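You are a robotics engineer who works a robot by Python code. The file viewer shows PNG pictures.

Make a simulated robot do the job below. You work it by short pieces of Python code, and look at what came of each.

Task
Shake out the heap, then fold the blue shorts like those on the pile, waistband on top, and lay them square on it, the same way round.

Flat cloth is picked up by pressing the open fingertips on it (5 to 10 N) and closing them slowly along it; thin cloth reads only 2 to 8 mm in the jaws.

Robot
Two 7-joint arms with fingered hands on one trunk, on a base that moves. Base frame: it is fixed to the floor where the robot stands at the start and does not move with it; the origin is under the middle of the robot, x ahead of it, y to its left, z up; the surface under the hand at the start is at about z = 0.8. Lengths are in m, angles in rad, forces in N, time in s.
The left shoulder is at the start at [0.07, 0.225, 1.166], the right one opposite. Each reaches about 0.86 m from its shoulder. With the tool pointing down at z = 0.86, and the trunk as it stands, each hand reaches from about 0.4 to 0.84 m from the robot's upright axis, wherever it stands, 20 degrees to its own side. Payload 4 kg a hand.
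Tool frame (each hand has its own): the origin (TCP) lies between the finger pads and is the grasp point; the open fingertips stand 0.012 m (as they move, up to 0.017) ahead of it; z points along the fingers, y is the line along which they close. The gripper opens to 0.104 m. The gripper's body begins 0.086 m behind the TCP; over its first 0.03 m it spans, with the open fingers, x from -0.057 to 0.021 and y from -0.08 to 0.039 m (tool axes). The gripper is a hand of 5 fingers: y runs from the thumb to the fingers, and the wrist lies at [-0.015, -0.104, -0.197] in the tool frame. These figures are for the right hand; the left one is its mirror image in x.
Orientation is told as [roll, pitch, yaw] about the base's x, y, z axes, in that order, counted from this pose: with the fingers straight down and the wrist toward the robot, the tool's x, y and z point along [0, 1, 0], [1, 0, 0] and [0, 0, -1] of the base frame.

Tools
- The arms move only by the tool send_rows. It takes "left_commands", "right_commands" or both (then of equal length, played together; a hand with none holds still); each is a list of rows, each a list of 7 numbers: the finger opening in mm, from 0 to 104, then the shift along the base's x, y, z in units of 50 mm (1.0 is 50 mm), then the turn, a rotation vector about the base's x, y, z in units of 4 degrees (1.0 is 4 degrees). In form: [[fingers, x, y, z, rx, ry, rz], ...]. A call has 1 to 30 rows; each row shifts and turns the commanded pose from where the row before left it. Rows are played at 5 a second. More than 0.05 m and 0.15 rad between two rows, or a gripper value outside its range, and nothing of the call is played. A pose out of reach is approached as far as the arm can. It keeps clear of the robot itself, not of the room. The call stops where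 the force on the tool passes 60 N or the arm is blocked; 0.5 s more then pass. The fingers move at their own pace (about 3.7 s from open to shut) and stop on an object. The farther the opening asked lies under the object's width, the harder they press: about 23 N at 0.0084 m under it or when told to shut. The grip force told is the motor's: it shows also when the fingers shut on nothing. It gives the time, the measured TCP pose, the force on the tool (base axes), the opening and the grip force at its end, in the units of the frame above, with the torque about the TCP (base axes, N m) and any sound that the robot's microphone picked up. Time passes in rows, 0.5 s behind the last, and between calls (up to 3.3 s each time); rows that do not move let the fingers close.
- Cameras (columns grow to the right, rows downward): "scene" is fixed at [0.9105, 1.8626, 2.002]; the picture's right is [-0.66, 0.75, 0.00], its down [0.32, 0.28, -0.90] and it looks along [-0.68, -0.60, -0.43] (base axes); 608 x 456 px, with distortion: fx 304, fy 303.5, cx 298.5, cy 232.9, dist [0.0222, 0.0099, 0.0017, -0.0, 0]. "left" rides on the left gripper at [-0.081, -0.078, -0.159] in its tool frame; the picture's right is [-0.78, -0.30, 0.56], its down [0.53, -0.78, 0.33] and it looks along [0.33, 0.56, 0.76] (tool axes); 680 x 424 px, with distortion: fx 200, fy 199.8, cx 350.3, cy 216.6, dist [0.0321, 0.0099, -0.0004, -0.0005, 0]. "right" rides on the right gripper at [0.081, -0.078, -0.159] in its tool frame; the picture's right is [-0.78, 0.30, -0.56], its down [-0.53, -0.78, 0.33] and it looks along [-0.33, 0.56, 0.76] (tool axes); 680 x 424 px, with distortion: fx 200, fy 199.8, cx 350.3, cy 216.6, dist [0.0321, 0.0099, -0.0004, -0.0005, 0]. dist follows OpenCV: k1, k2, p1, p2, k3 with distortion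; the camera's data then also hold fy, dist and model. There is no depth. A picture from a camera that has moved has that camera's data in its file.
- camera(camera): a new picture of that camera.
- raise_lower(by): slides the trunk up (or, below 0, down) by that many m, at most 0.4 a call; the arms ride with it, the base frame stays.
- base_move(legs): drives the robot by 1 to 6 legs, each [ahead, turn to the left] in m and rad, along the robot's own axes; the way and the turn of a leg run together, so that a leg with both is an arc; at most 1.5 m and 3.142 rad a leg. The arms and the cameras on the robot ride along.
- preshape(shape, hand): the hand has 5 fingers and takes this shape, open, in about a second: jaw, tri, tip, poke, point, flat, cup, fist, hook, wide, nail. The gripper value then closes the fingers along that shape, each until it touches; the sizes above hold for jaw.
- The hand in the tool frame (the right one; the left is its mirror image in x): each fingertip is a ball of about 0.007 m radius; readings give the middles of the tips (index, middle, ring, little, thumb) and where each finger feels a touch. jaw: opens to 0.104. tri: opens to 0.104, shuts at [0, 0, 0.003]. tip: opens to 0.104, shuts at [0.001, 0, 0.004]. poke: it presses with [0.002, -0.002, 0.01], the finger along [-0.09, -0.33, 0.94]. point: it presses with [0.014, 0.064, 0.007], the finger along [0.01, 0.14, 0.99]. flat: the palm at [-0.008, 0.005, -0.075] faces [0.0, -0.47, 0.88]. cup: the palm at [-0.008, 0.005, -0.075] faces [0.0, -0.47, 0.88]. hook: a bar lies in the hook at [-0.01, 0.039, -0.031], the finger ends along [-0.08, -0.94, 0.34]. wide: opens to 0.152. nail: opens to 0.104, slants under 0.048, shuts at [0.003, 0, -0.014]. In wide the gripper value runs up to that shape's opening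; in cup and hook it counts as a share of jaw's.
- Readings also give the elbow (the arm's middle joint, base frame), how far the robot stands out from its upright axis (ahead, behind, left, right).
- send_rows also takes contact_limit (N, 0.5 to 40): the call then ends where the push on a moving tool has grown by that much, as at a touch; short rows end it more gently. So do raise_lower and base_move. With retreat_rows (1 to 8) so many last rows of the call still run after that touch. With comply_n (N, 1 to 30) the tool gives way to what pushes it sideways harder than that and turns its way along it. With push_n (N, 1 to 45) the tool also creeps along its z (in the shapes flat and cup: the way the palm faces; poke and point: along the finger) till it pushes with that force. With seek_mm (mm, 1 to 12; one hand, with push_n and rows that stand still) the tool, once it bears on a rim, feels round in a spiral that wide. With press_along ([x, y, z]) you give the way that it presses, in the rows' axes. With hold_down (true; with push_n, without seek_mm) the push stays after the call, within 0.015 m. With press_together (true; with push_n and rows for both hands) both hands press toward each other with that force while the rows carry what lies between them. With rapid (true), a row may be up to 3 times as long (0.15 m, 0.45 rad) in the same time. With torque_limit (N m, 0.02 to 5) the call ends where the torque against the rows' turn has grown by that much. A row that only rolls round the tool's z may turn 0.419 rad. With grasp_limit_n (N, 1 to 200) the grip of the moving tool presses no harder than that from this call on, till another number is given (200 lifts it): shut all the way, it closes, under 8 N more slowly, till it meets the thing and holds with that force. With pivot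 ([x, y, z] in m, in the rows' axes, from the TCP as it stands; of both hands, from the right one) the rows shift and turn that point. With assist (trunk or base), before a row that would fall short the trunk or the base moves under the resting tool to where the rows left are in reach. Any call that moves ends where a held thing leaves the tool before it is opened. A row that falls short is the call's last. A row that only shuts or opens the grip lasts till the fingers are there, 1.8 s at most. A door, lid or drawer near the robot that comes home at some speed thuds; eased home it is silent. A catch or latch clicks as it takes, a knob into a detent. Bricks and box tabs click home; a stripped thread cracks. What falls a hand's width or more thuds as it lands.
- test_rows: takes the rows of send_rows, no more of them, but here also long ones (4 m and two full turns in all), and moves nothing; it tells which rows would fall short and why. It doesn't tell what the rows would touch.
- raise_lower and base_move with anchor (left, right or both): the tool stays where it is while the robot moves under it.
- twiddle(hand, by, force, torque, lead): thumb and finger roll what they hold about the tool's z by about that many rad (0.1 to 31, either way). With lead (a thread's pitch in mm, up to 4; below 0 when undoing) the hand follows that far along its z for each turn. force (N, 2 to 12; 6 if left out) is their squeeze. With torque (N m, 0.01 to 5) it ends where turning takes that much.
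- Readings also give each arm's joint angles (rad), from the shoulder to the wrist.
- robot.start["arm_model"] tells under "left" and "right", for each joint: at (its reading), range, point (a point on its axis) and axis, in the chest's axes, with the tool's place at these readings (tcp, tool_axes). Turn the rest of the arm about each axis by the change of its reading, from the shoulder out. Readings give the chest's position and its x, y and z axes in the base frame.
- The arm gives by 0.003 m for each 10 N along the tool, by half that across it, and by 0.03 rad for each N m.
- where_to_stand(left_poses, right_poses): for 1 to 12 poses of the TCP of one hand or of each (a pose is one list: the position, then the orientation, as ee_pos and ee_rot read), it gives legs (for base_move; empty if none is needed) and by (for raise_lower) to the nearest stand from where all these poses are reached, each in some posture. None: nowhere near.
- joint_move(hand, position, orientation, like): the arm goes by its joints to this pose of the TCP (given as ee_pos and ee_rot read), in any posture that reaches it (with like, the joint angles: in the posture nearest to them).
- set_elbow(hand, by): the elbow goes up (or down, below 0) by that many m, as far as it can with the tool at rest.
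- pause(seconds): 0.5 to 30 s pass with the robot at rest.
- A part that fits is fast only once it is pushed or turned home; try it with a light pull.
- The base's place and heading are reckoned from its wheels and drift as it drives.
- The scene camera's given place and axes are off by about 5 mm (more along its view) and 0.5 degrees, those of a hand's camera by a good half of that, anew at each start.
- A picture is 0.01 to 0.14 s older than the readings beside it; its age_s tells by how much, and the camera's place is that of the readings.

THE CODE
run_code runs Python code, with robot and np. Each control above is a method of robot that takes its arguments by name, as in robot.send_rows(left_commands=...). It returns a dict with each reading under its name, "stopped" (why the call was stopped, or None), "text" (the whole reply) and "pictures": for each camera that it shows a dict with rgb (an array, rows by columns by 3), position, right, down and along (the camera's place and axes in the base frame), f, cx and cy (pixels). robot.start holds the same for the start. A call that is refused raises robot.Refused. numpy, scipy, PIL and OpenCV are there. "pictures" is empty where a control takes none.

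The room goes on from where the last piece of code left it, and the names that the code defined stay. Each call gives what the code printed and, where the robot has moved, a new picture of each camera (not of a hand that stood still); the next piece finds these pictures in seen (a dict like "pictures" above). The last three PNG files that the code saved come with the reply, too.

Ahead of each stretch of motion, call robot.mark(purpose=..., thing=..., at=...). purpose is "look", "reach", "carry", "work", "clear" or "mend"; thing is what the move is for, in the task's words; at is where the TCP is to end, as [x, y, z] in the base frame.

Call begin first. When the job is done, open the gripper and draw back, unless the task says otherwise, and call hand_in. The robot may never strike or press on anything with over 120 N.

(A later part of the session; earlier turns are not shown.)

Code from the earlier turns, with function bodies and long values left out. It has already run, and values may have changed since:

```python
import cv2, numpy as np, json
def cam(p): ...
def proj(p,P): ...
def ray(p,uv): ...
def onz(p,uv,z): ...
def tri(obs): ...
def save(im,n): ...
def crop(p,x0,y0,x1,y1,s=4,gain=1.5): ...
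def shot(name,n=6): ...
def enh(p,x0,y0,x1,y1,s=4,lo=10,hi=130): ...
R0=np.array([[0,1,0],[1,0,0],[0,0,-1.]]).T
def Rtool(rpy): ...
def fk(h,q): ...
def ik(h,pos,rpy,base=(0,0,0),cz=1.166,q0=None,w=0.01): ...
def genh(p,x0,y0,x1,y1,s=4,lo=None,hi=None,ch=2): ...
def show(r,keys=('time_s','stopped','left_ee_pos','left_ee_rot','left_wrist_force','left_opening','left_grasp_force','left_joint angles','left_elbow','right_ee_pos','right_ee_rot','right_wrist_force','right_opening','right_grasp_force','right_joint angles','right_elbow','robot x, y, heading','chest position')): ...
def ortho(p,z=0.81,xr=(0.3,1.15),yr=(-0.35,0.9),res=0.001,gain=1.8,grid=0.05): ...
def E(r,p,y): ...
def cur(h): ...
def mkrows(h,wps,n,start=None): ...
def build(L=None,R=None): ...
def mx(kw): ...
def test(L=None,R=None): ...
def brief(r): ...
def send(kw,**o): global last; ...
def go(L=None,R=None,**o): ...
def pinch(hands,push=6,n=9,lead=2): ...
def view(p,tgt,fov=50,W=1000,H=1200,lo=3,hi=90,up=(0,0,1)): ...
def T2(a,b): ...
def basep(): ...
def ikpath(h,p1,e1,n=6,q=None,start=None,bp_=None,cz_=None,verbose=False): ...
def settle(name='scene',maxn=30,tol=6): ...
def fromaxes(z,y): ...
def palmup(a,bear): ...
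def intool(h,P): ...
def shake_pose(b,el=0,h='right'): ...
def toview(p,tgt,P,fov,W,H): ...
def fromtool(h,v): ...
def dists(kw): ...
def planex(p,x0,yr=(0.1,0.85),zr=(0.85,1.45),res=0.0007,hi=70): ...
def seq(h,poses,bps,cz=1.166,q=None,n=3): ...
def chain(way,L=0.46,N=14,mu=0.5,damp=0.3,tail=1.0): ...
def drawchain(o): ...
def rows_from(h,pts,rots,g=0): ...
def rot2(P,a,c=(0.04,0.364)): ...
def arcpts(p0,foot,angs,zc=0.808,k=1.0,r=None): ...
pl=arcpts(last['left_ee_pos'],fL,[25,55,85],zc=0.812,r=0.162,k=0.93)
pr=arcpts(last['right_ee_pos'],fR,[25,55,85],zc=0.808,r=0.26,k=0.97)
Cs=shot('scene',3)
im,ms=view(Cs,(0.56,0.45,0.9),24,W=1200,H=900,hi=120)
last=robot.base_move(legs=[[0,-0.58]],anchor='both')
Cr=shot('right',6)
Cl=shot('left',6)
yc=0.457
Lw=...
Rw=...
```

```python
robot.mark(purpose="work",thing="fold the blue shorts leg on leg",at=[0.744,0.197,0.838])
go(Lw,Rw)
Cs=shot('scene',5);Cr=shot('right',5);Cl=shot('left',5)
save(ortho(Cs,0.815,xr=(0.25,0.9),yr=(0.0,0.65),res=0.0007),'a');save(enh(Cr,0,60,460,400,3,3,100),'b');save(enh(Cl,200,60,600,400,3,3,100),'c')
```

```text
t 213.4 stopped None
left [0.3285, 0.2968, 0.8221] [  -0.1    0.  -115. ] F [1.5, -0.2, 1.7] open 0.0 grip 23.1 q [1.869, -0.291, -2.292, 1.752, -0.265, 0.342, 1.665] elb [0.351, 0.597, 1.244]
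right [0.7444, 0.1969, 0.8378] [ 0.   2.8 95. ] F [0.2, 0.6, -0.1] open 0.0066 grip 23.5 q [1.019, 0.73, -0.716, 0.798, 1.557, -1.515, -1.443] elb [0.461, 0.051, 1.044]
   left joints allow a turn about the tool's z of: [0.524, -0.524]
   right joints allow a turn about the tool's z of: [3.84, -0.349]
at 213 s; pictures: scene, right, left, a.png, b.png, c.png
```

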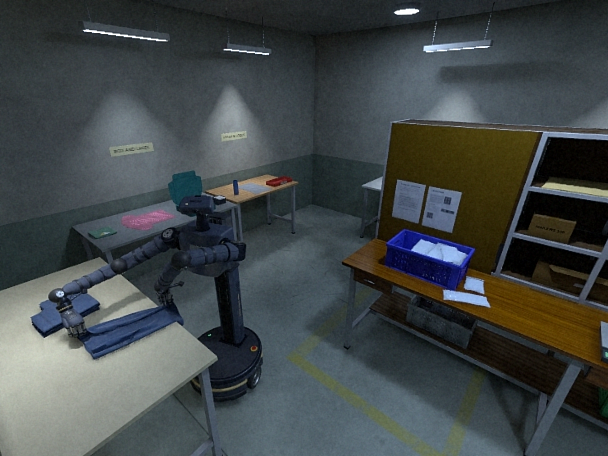

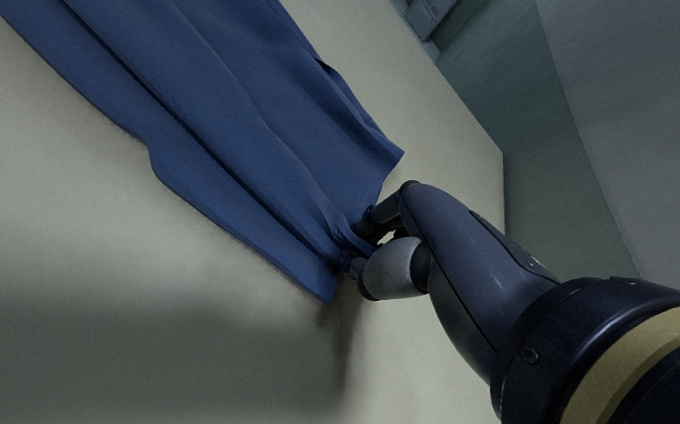

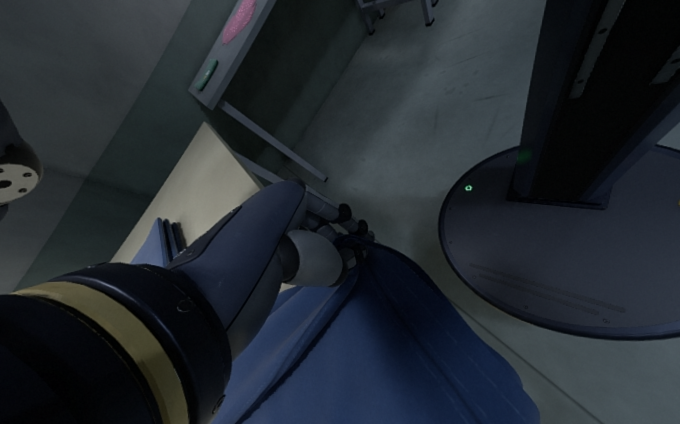

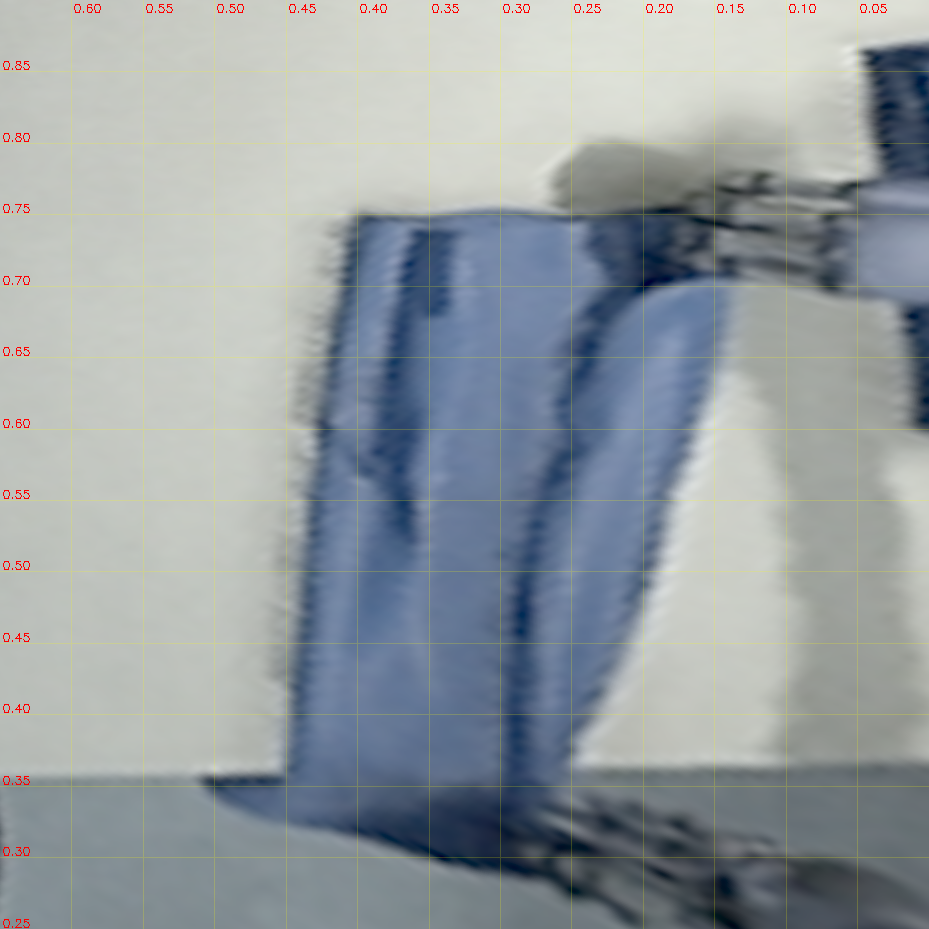

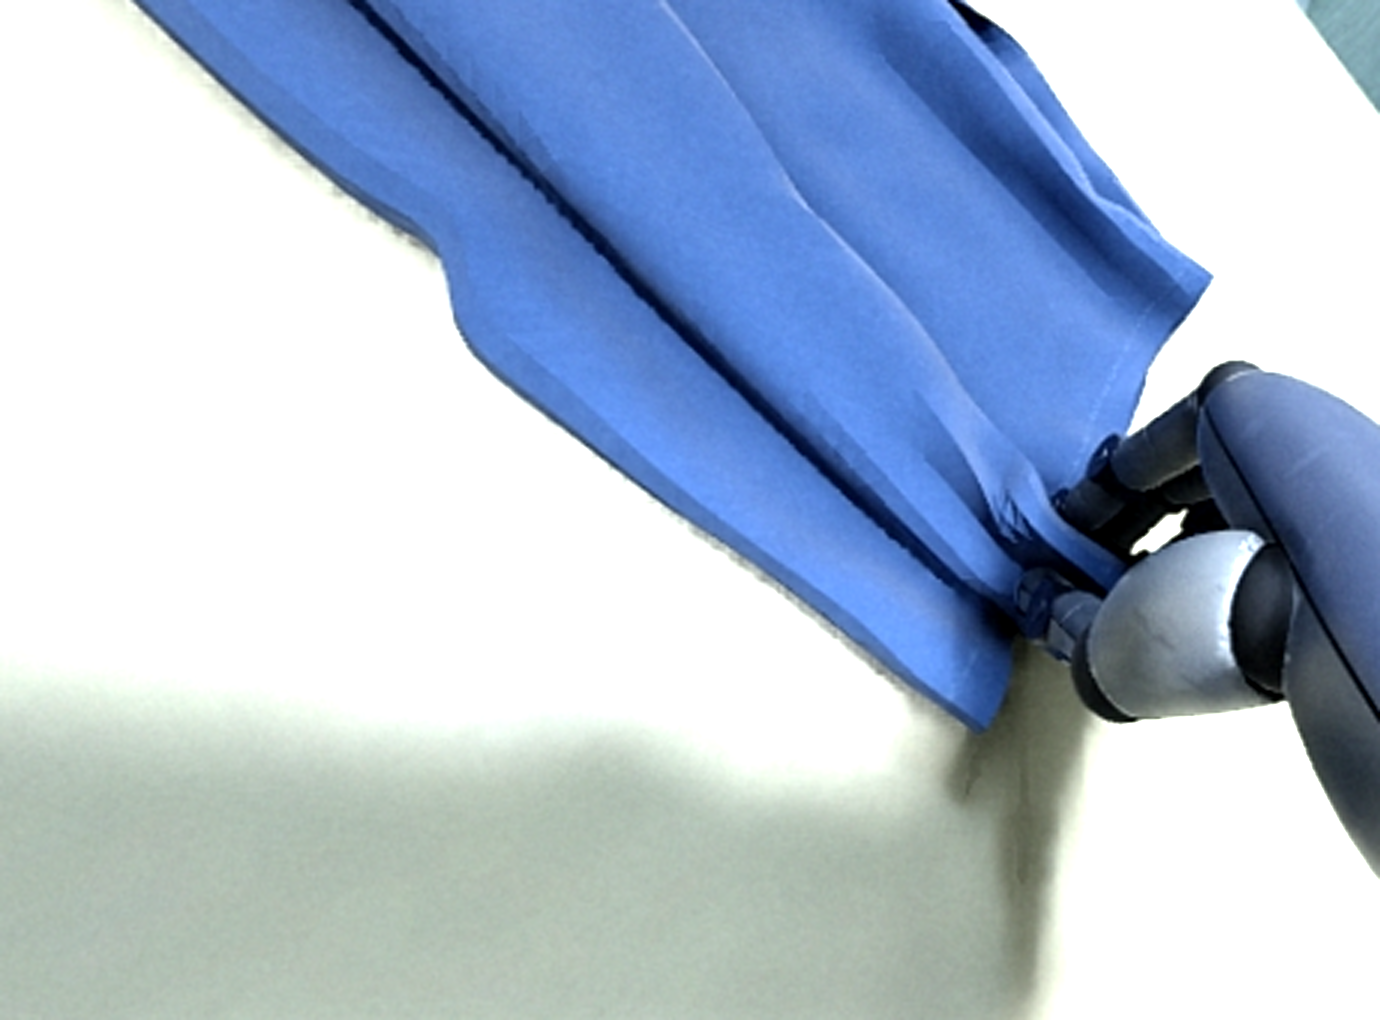

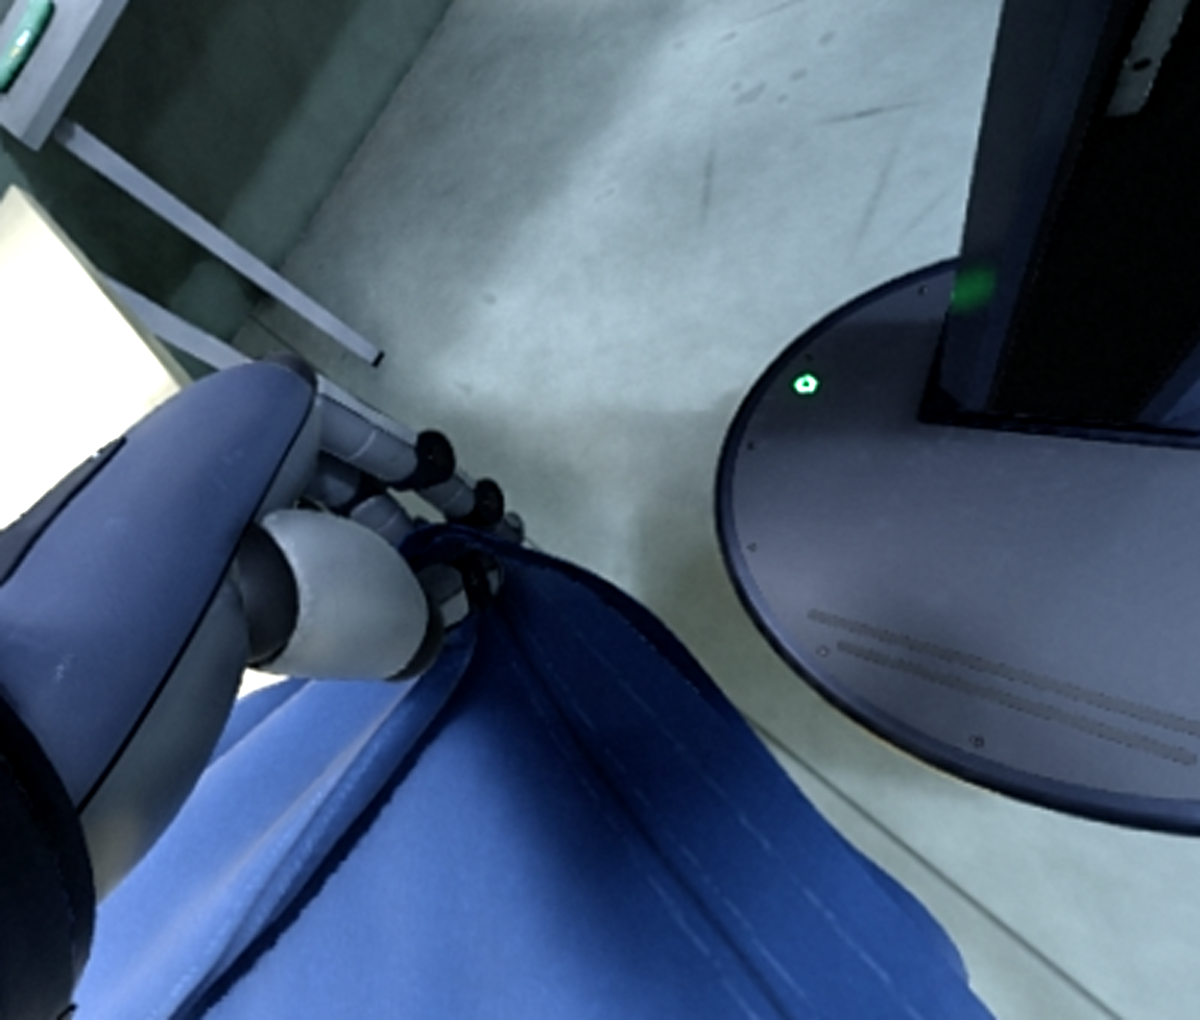

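```python
save(ortho(Cr,0.82,xr=(0.35,0.85),yr=(0.1,0.55),res=0.0005),'a')
save(ortho(Cl,0.815,xr=(0.25,0.6),yr=(0.15,0.55),res=0.0004),'b')
im,ms=view(Cs,(0.54,0.33,0.82),15,W=1400,H=900,hi=130);save(im,'c')
```

```text
at 213 s; pictures: a.png, b.png, c.png
```

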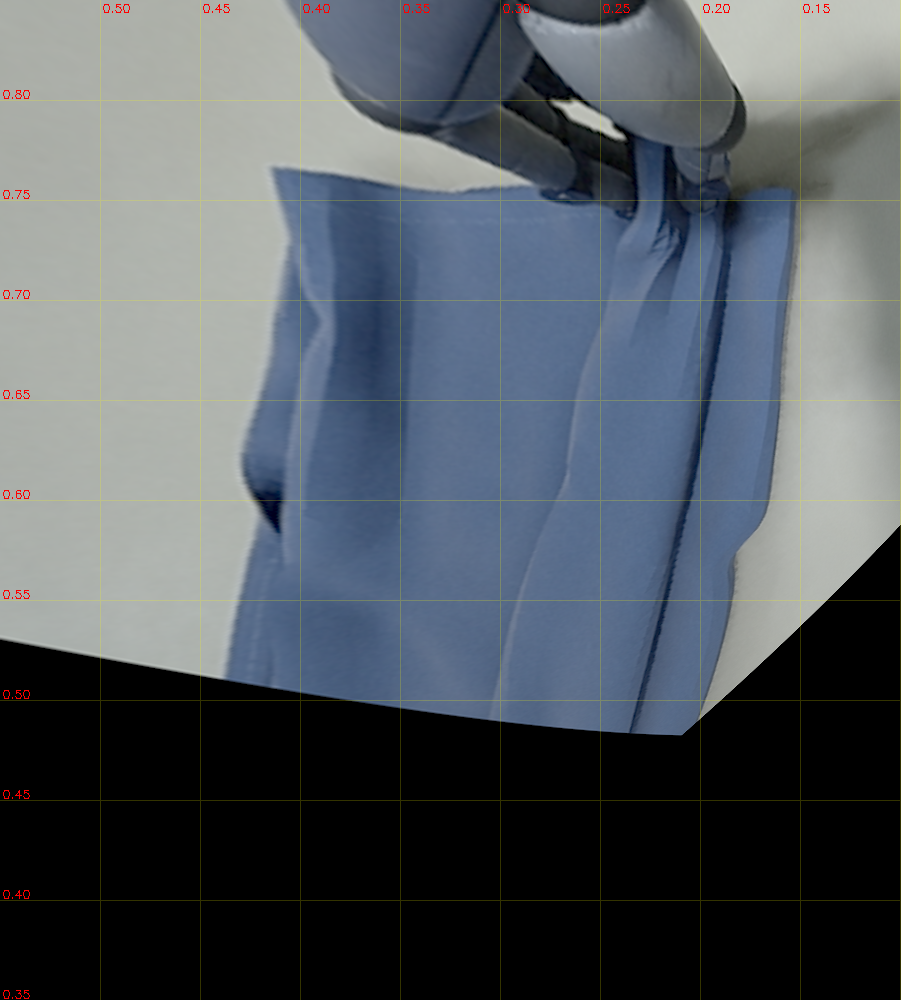

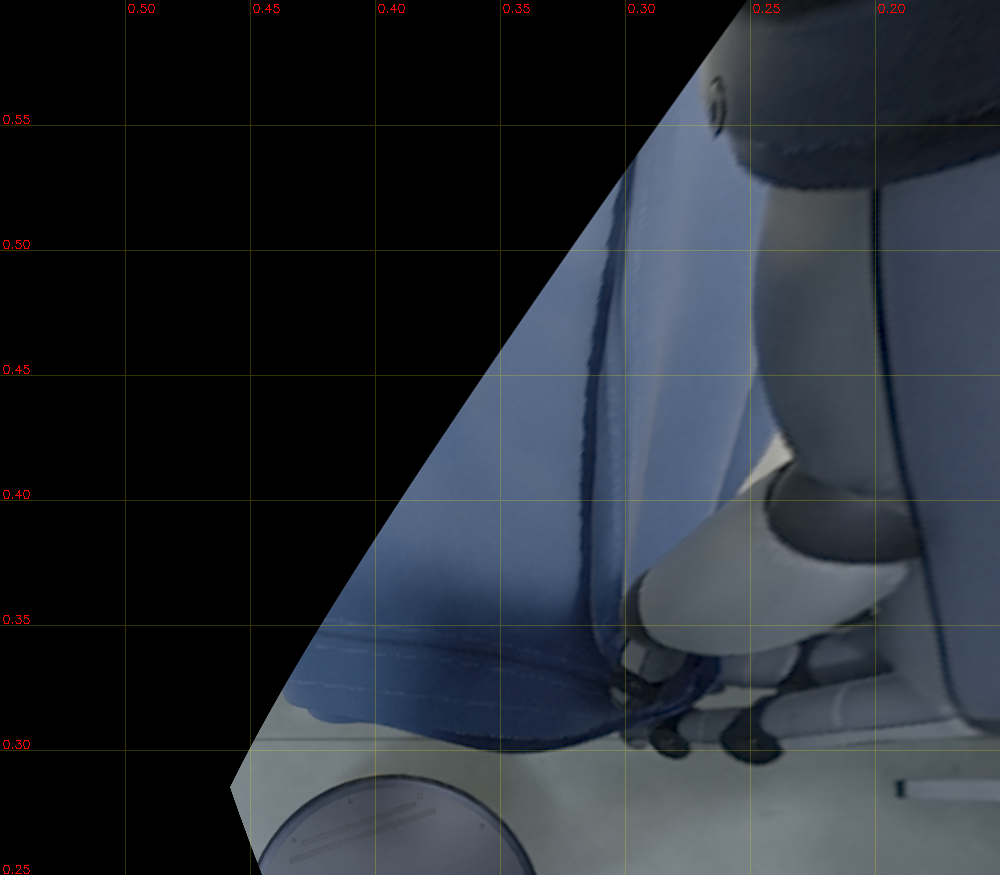

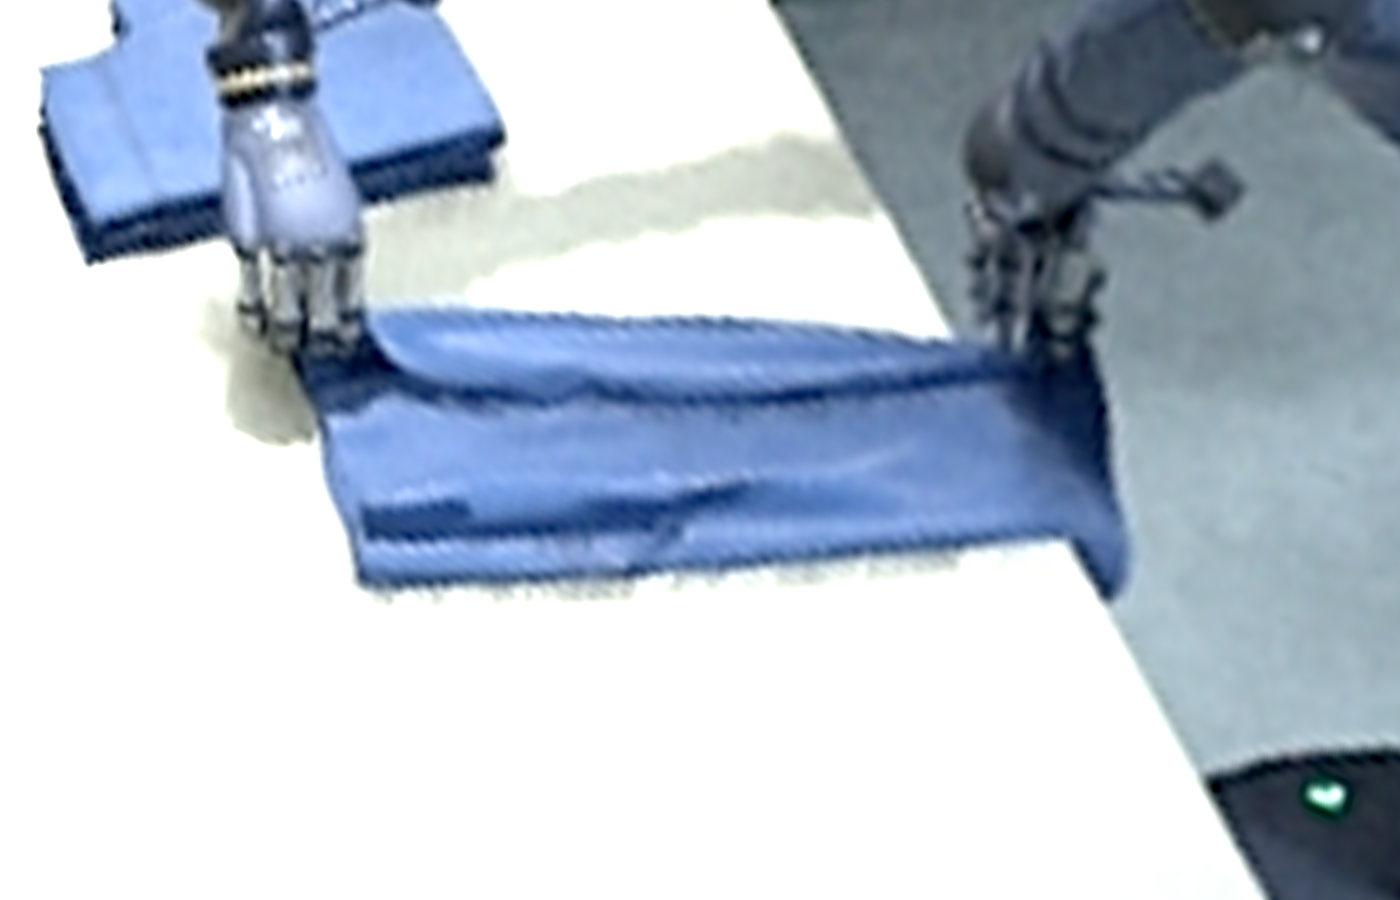

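```python
Rw=[(3,(0.738,0.197,0.838),E(0,-10,95),0),(8,(0.738,0.172,0.838),E(0,-10,95),48),(12,(0.742,0.135,0.85),E(0,-5,92),52),(17,(0.72,0.135,0.95),E(0,-3,80),56)]
test(None,Rw)
robot.mark(purpose="clear",thing="hem corner of the blue shorts",at=[0.72,0.135,0.95])
go(None,Rw)
Cs=shot('scene',4);Cr=shot('right',5);Cl=shot('left',3)
im,ms=view(Cs,(0.54,0.33,0.82),15,W=1400,H=900,hi=130);save(im,'a');save(ortho(Cr,0.82,xr=(0.35,0.85),yr=(0.1,0.55),res=0.0005),'b')
```

```text
{'right_commands': (np.float64(0.026), np.float64(0.075))}
every row is in reach
right fingertips at the last pose, as now bent (base frame): [[0.719, 0.149, 0.947], [0.732, 0.142, 0.948], [0.748, 0.135, 0.95], [0.764, 0.135, 0.963], [0.719, 0.134, 0.951]]
t 217.3 stopped None
left [0.3284, 0.2967, 0.822] [  -0.1    0.  -115. ] F [0.6, -0.5, 1.7] open 0.0 grip 23.0 q [1.869, -0.291, -2.292, 1.752, -0.265, 0.342, 1.667] elb [0.35, 0.597, 1.244]
right [0.7201, 0.1351, 0.9499] [-0.1 -2.8 80.2] F [2.1, -0.6, -0.9] open 0.0551 grip 0.1 q [0.934, 1.025, -0.552, 1.157, 1.71, -1.52, -1.091] elb [0.418, -0.034, 1.071]
   right joints allow a turn about the tool's z of: [4.189, -0.873]
at 217 s; pictures: scene, right, a.png, b.png
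```

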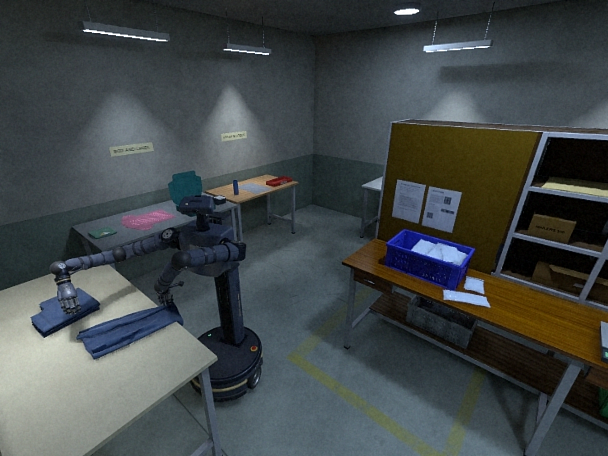

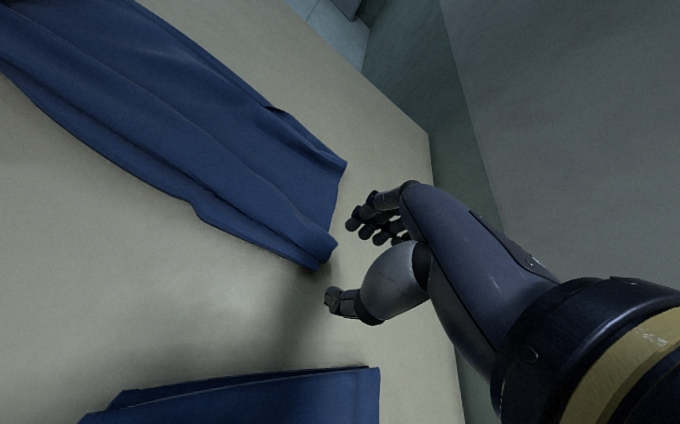

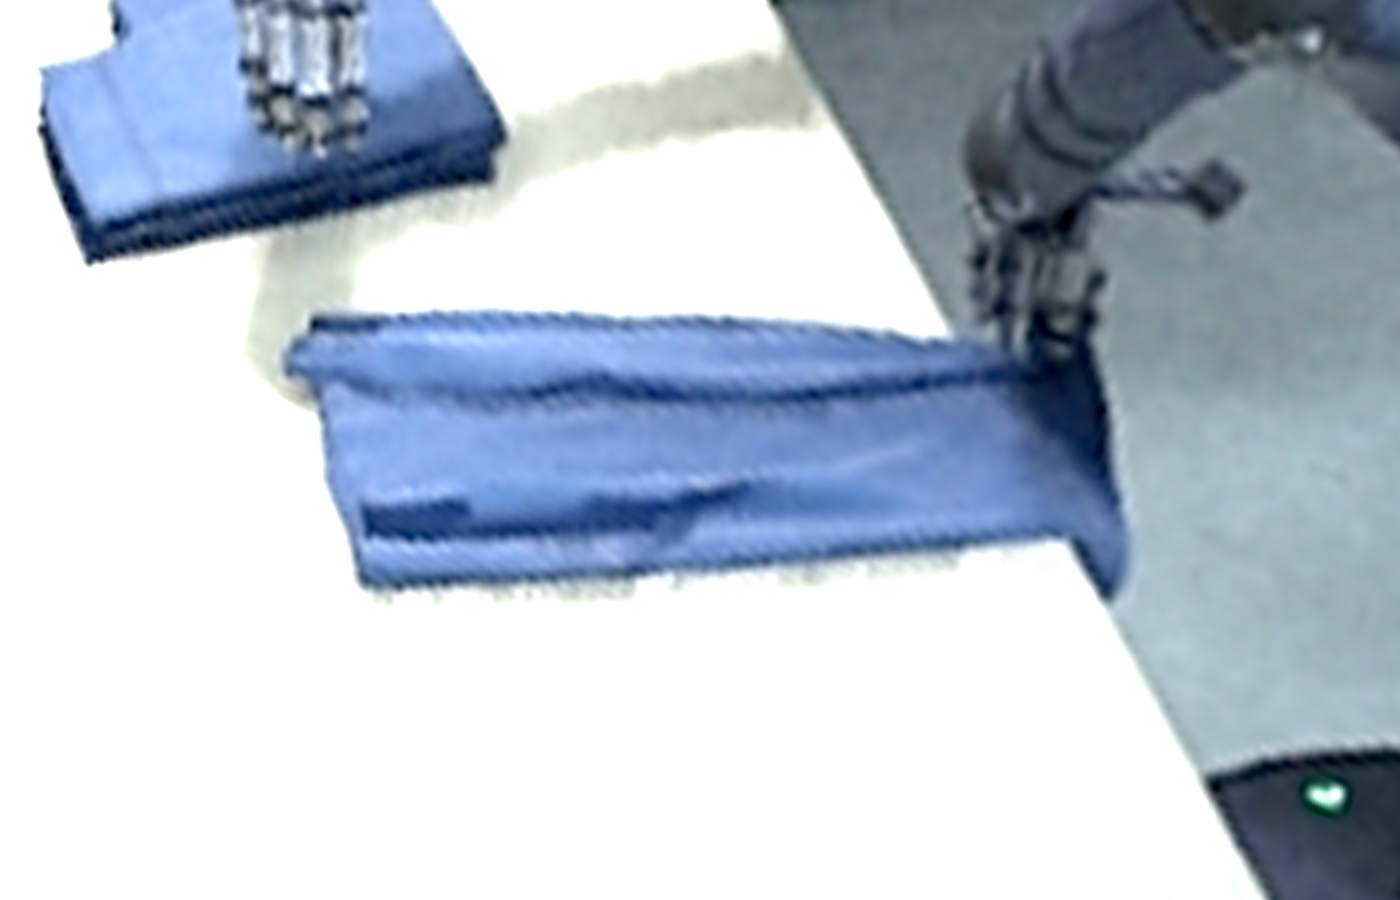

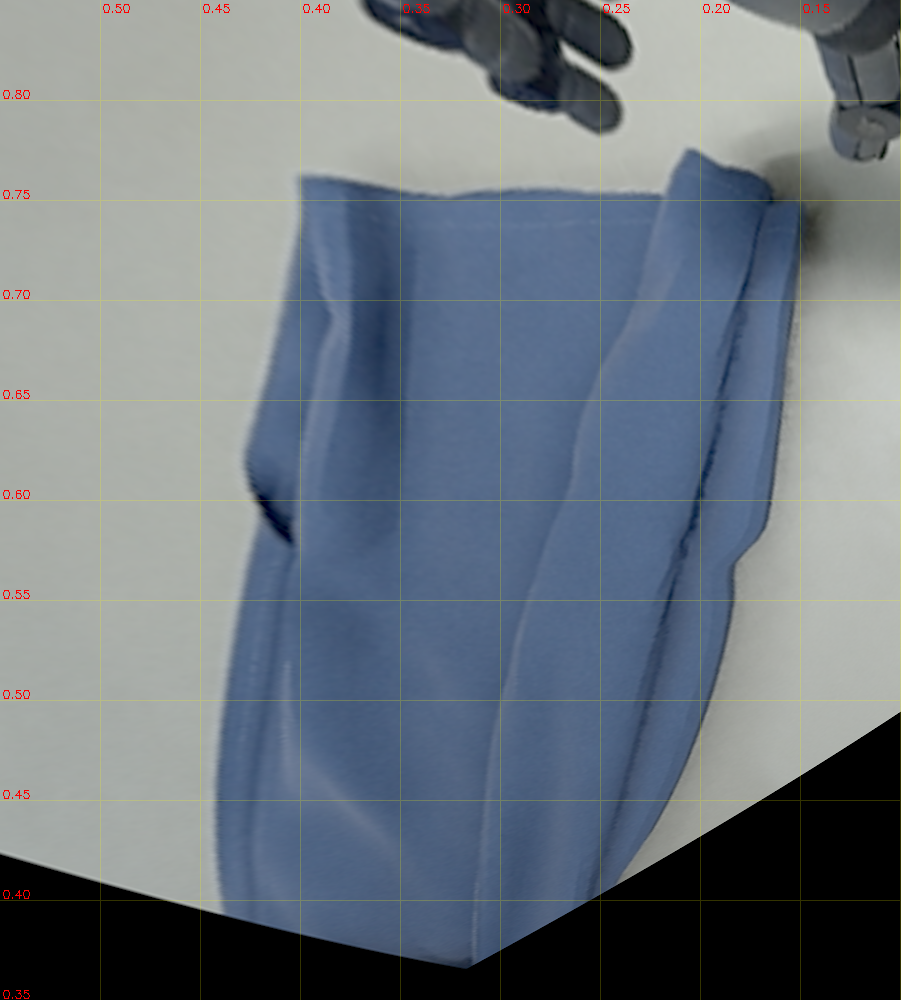

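```python
RS=E(0,16,78)
off=RS.apply(R0@np.array([-0.003,0.042,0.004]));print(off)
tips=[(7,(0.625,0.292,0.875)),(10,(0.615,0.292,0.823)),(14,(0.618,0.25,0.823)),(17,(0.622,0.212,0.834)),(20,(0.627,0.172,0.84)),(22,(0.63,0.15,0.858)),(27,(0.60,0.15,0.95))]
Rw=[(t,np.array(p)-off,RS,70) for t,p in tips]
test(None,Rw)
print([np.array(p)-off+RS.apply(R0@np.array([0,-0.042,0.003])) for t,p in tips])
```

```text
[ 0.0111  0.0378 -0.0154]
{'right_commands': (np.float64(0.03), np.float64(0.047))}
every row is in reach
right fingertips at the last pose, as now bent (base frame): [[0.59, 0.146, 0.952], [0.607, 0.142, 0.952], [0.623, 0.139, 0.956], [0.638, 0.142, 0.967], [0.581, 0.078, 0.973]]
[array([0.6053, 0.2139, 0.8991]), array([0.5953, 0.2139, 0.8471]), array([0.5983, 0.1719, 0.8471]), array([0.6023, 0.1339, 0.8581]), array([0.6073, 0.0939, 0.8641]), array([0.6103, 0.0719, 0.8821]), array([0.5803, 0.0719, 0.9741])]
at 217 s; pictures: scene
```

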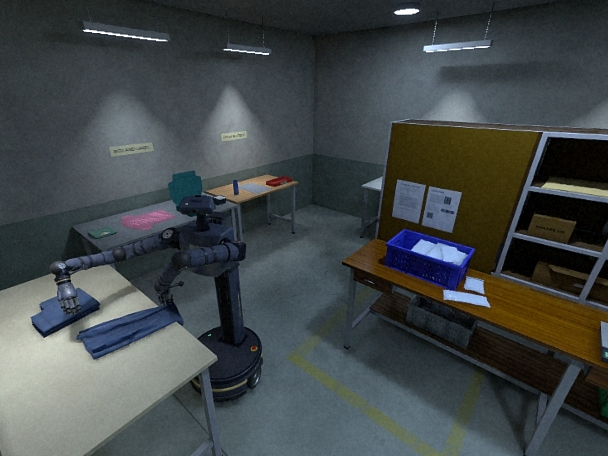

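```python
robot.mark(purpose="mend",thing="turned-back side of the blue shorts",at=[float(v) for v in Rw[4][1]])
go(None,Rw[:5])
Cs=shot('scene',3);Cr=shot('right',3)
im,ms=view(Cs,(0.54,0.33,0.82),15,W=1400,H=900,hi=130);save(im,'a');save(enh(Cr,0,60,480,400,3,3,100),'b')
```

```text
t 222.0 stopped None
left [0.3287, 0.2969, 0.8218] [  -0.2    0.  -115. ] F [0.4, -0.6, 1.1] open 0.0 grip 23.2 q [1.868, -0.291, -2.293, 1.751, -0.265, 0.342, 1.665] elb [0.351, 0.597, 1.244]
right [0.6163, 0.1344, 0.8556] [ 0.1 16.3 77.7] F [0.4, 0.9, -0.1] open 0.07 grip 0.1 q [0.641, 1.223, -0.681, 1.669, 1.534, -1.314, -0.737] elb [0.363, -0.085, 1.075]
   right joints allow a turn about the tool's z of: [2.094, -2.443]
at 222 s; pictures: scene, right, a.png, b.png
```

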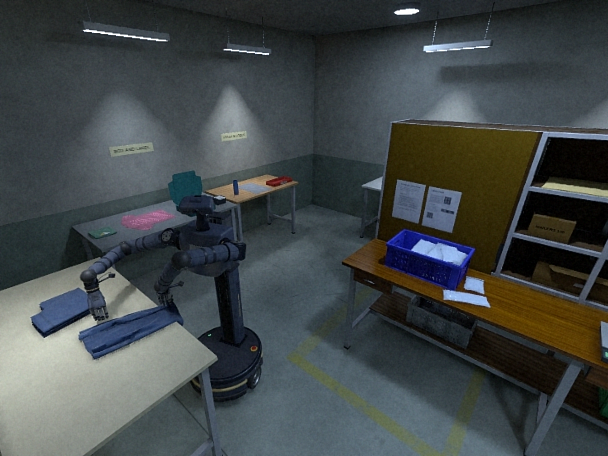

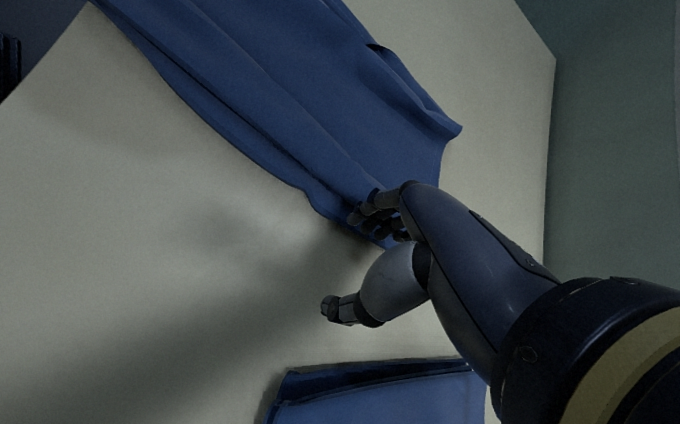

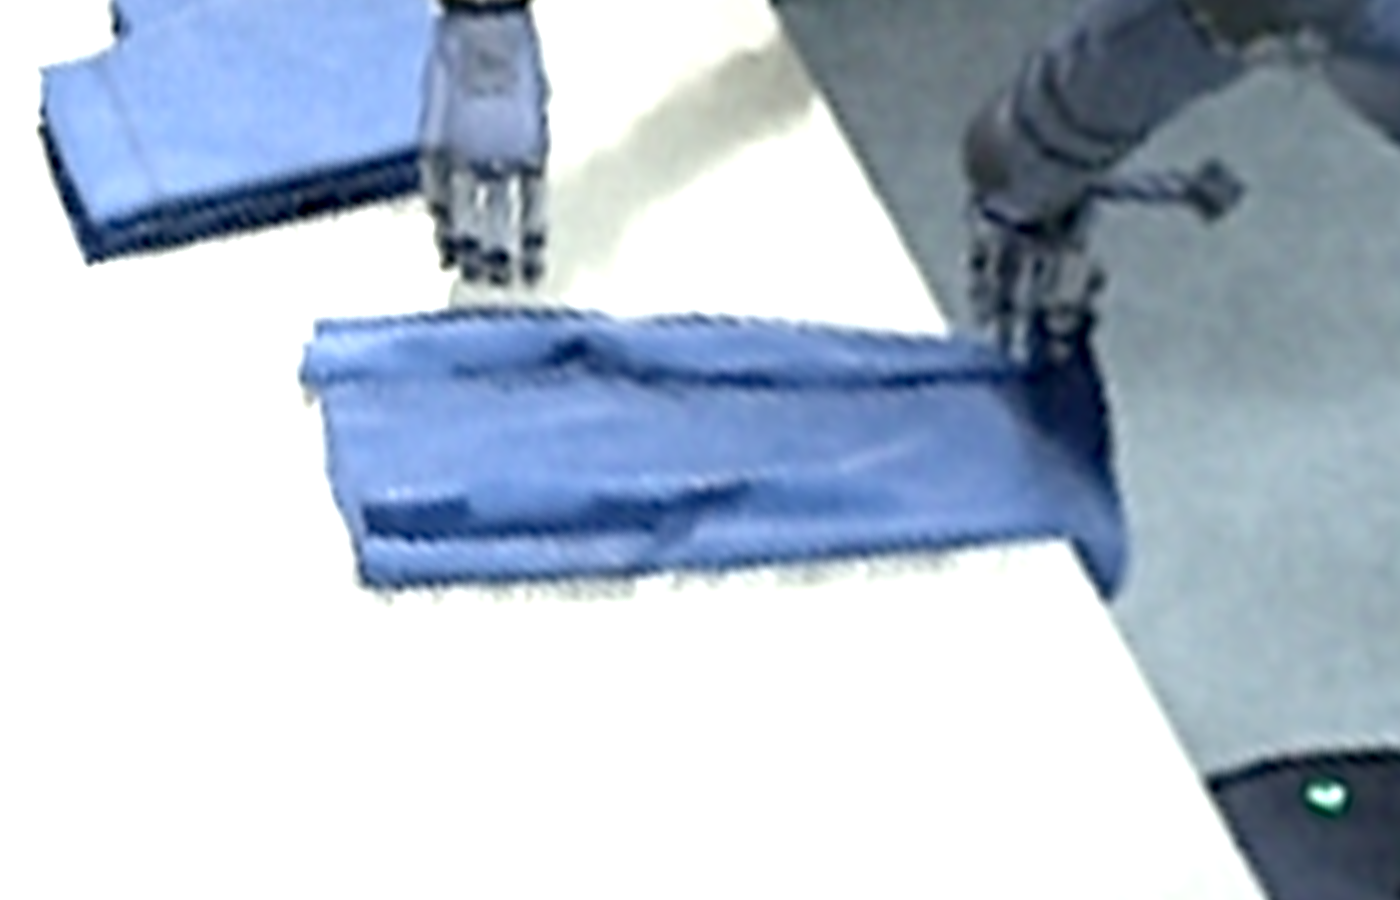

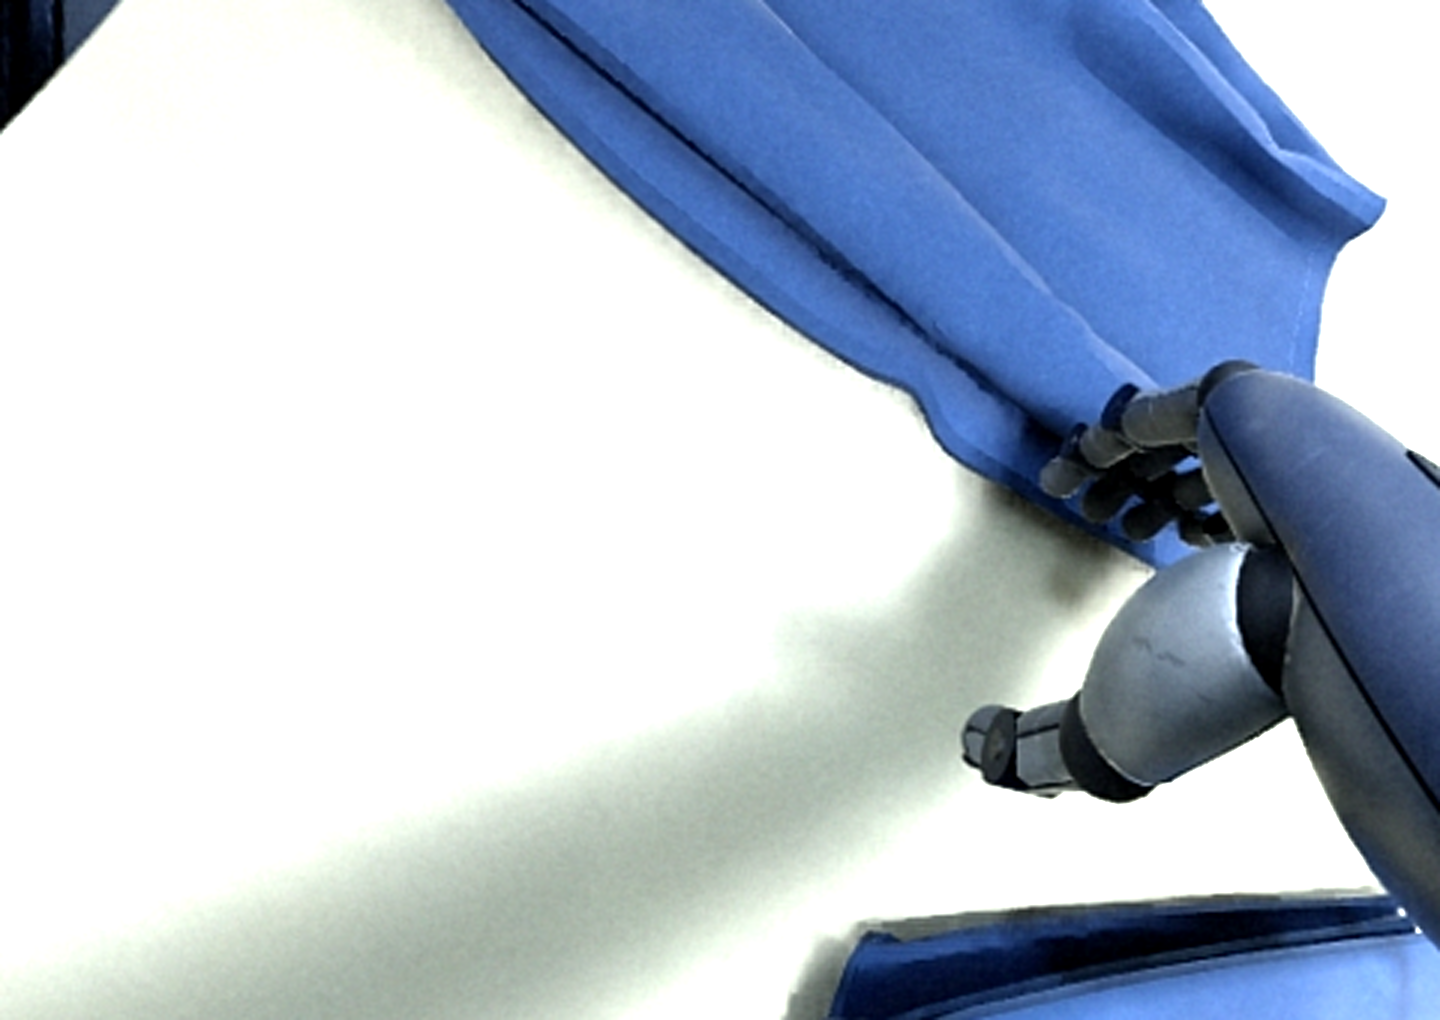

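```python
Cr=shot('right',8);Cl=shot('left',8);Cs=shot('scene',8)
save(ortho(Cr,0.82,xr=(0.33,0.8),yr=(0.1,0.5),res=0.0005),'a');save(ortho(Cl,0.82,xr=(0.33,0.8),yr=(0.1,0.5),res=0.0005),'b');save(ortho(Cs,0.82,xr=(0.33,0.8),yr=(0.1,0.5),res=0.0005),'c')
print(Cr['position'],Cl['position'])
```

```text
[0.5302 0.1219 1.0302] [0.2882 0.4015 0.9809]
at 222 s; pictures: a.png, b.png, c.png
```

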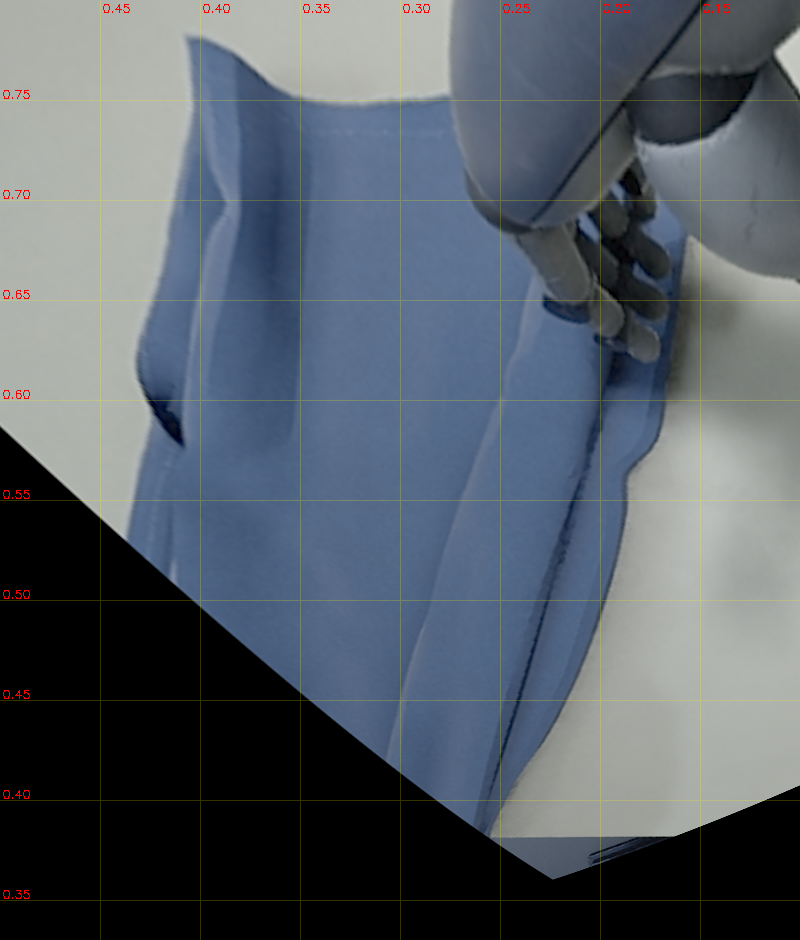

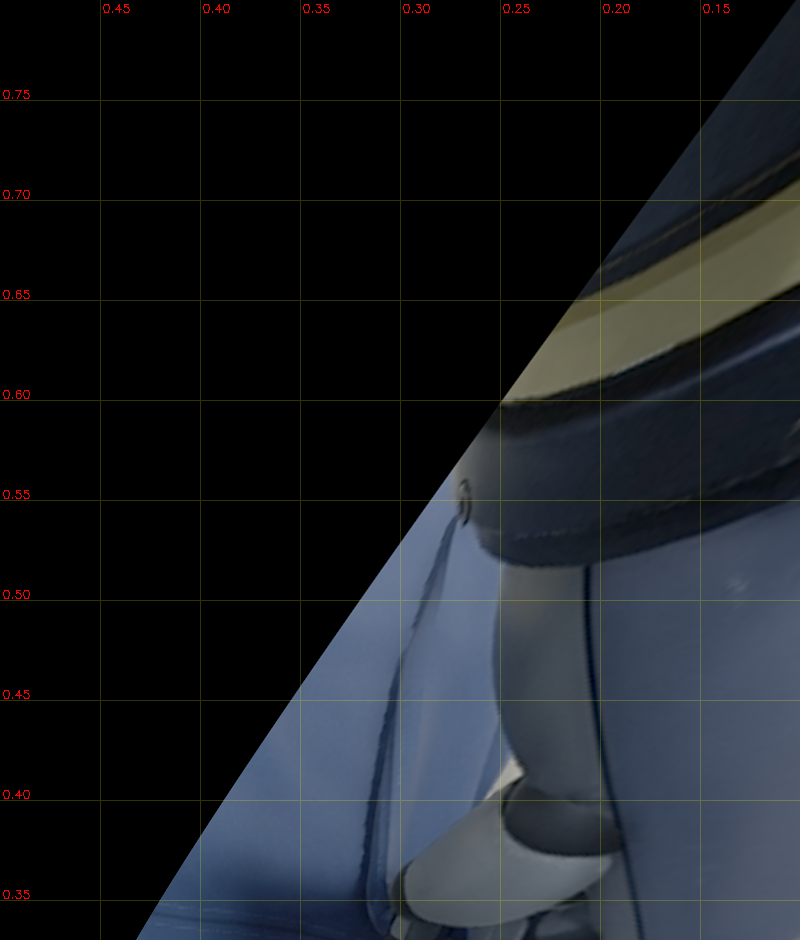

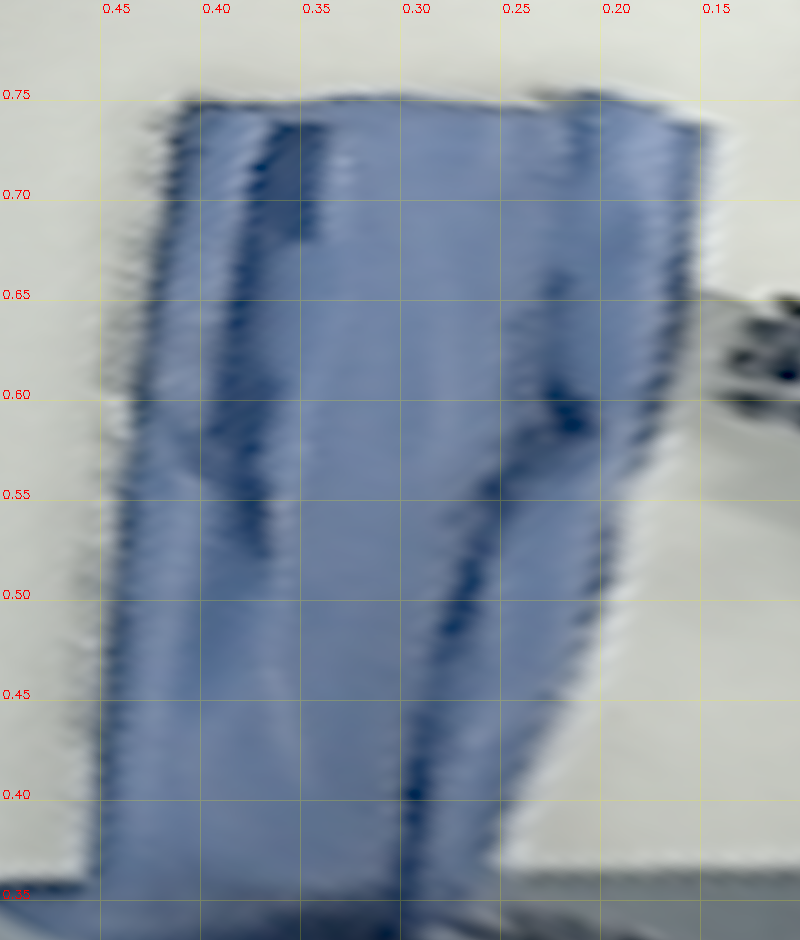

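```python
RS=E(0,2,73)
Rw=[(3,(0.605,0.16,0.885),E(0,10,76),60),(8,(0.567,0.247,0.868),RS,48),(12,(0.565,0.247,0.8225),RS,46)]
test(None,Rw)
robot.mark(purpose="mend",thing="turned-back side of the blue shorts",at=[0.565,0.247,0.8225])
go(None,Rw)
Cr=shot('right',3);save(enh(Cr,230,160,450,350,5,3,80),'a')
```

```text
{'right_commands': (np.float64(0.023), np.float64(0.038))}
every row is in reach
right fingertips at the last pose, as now bent (base frame): [[0.571, 0.289, 0.818], [0.587, 0.284, 0.818], [0.604, 0.279, 0.822], [0.618, 0.277, 0.835], [0.552, 0.206, 0.821]]
t 224.7 stopped None
left [0.3289, 0.297, 0.8218] [  -0.1    0.  -115. ] F [0.5, -0.7, 1.0] open 0.0 grip 23.1 q [1.869, -0.291, -2.293, 1.751, -0.265, 0.344, 1.665] elb [0.351, 0.597, 1.244]
right [0.5641, 0.2474, 0.823] [ 0.1  1.8 73.1] F [1.3, -1.7, 0.8] open 0.0462 grip 0.1 q [0.476, 1.201, -0.721, 1.93, 1.44, -0.925, -0.442] elb [0.35, -0.086, 1.055]
   right joints allow a turn about the tool's z of: [1.92, -2.967]
at 225 s; pictures: scene, right, a.png
```

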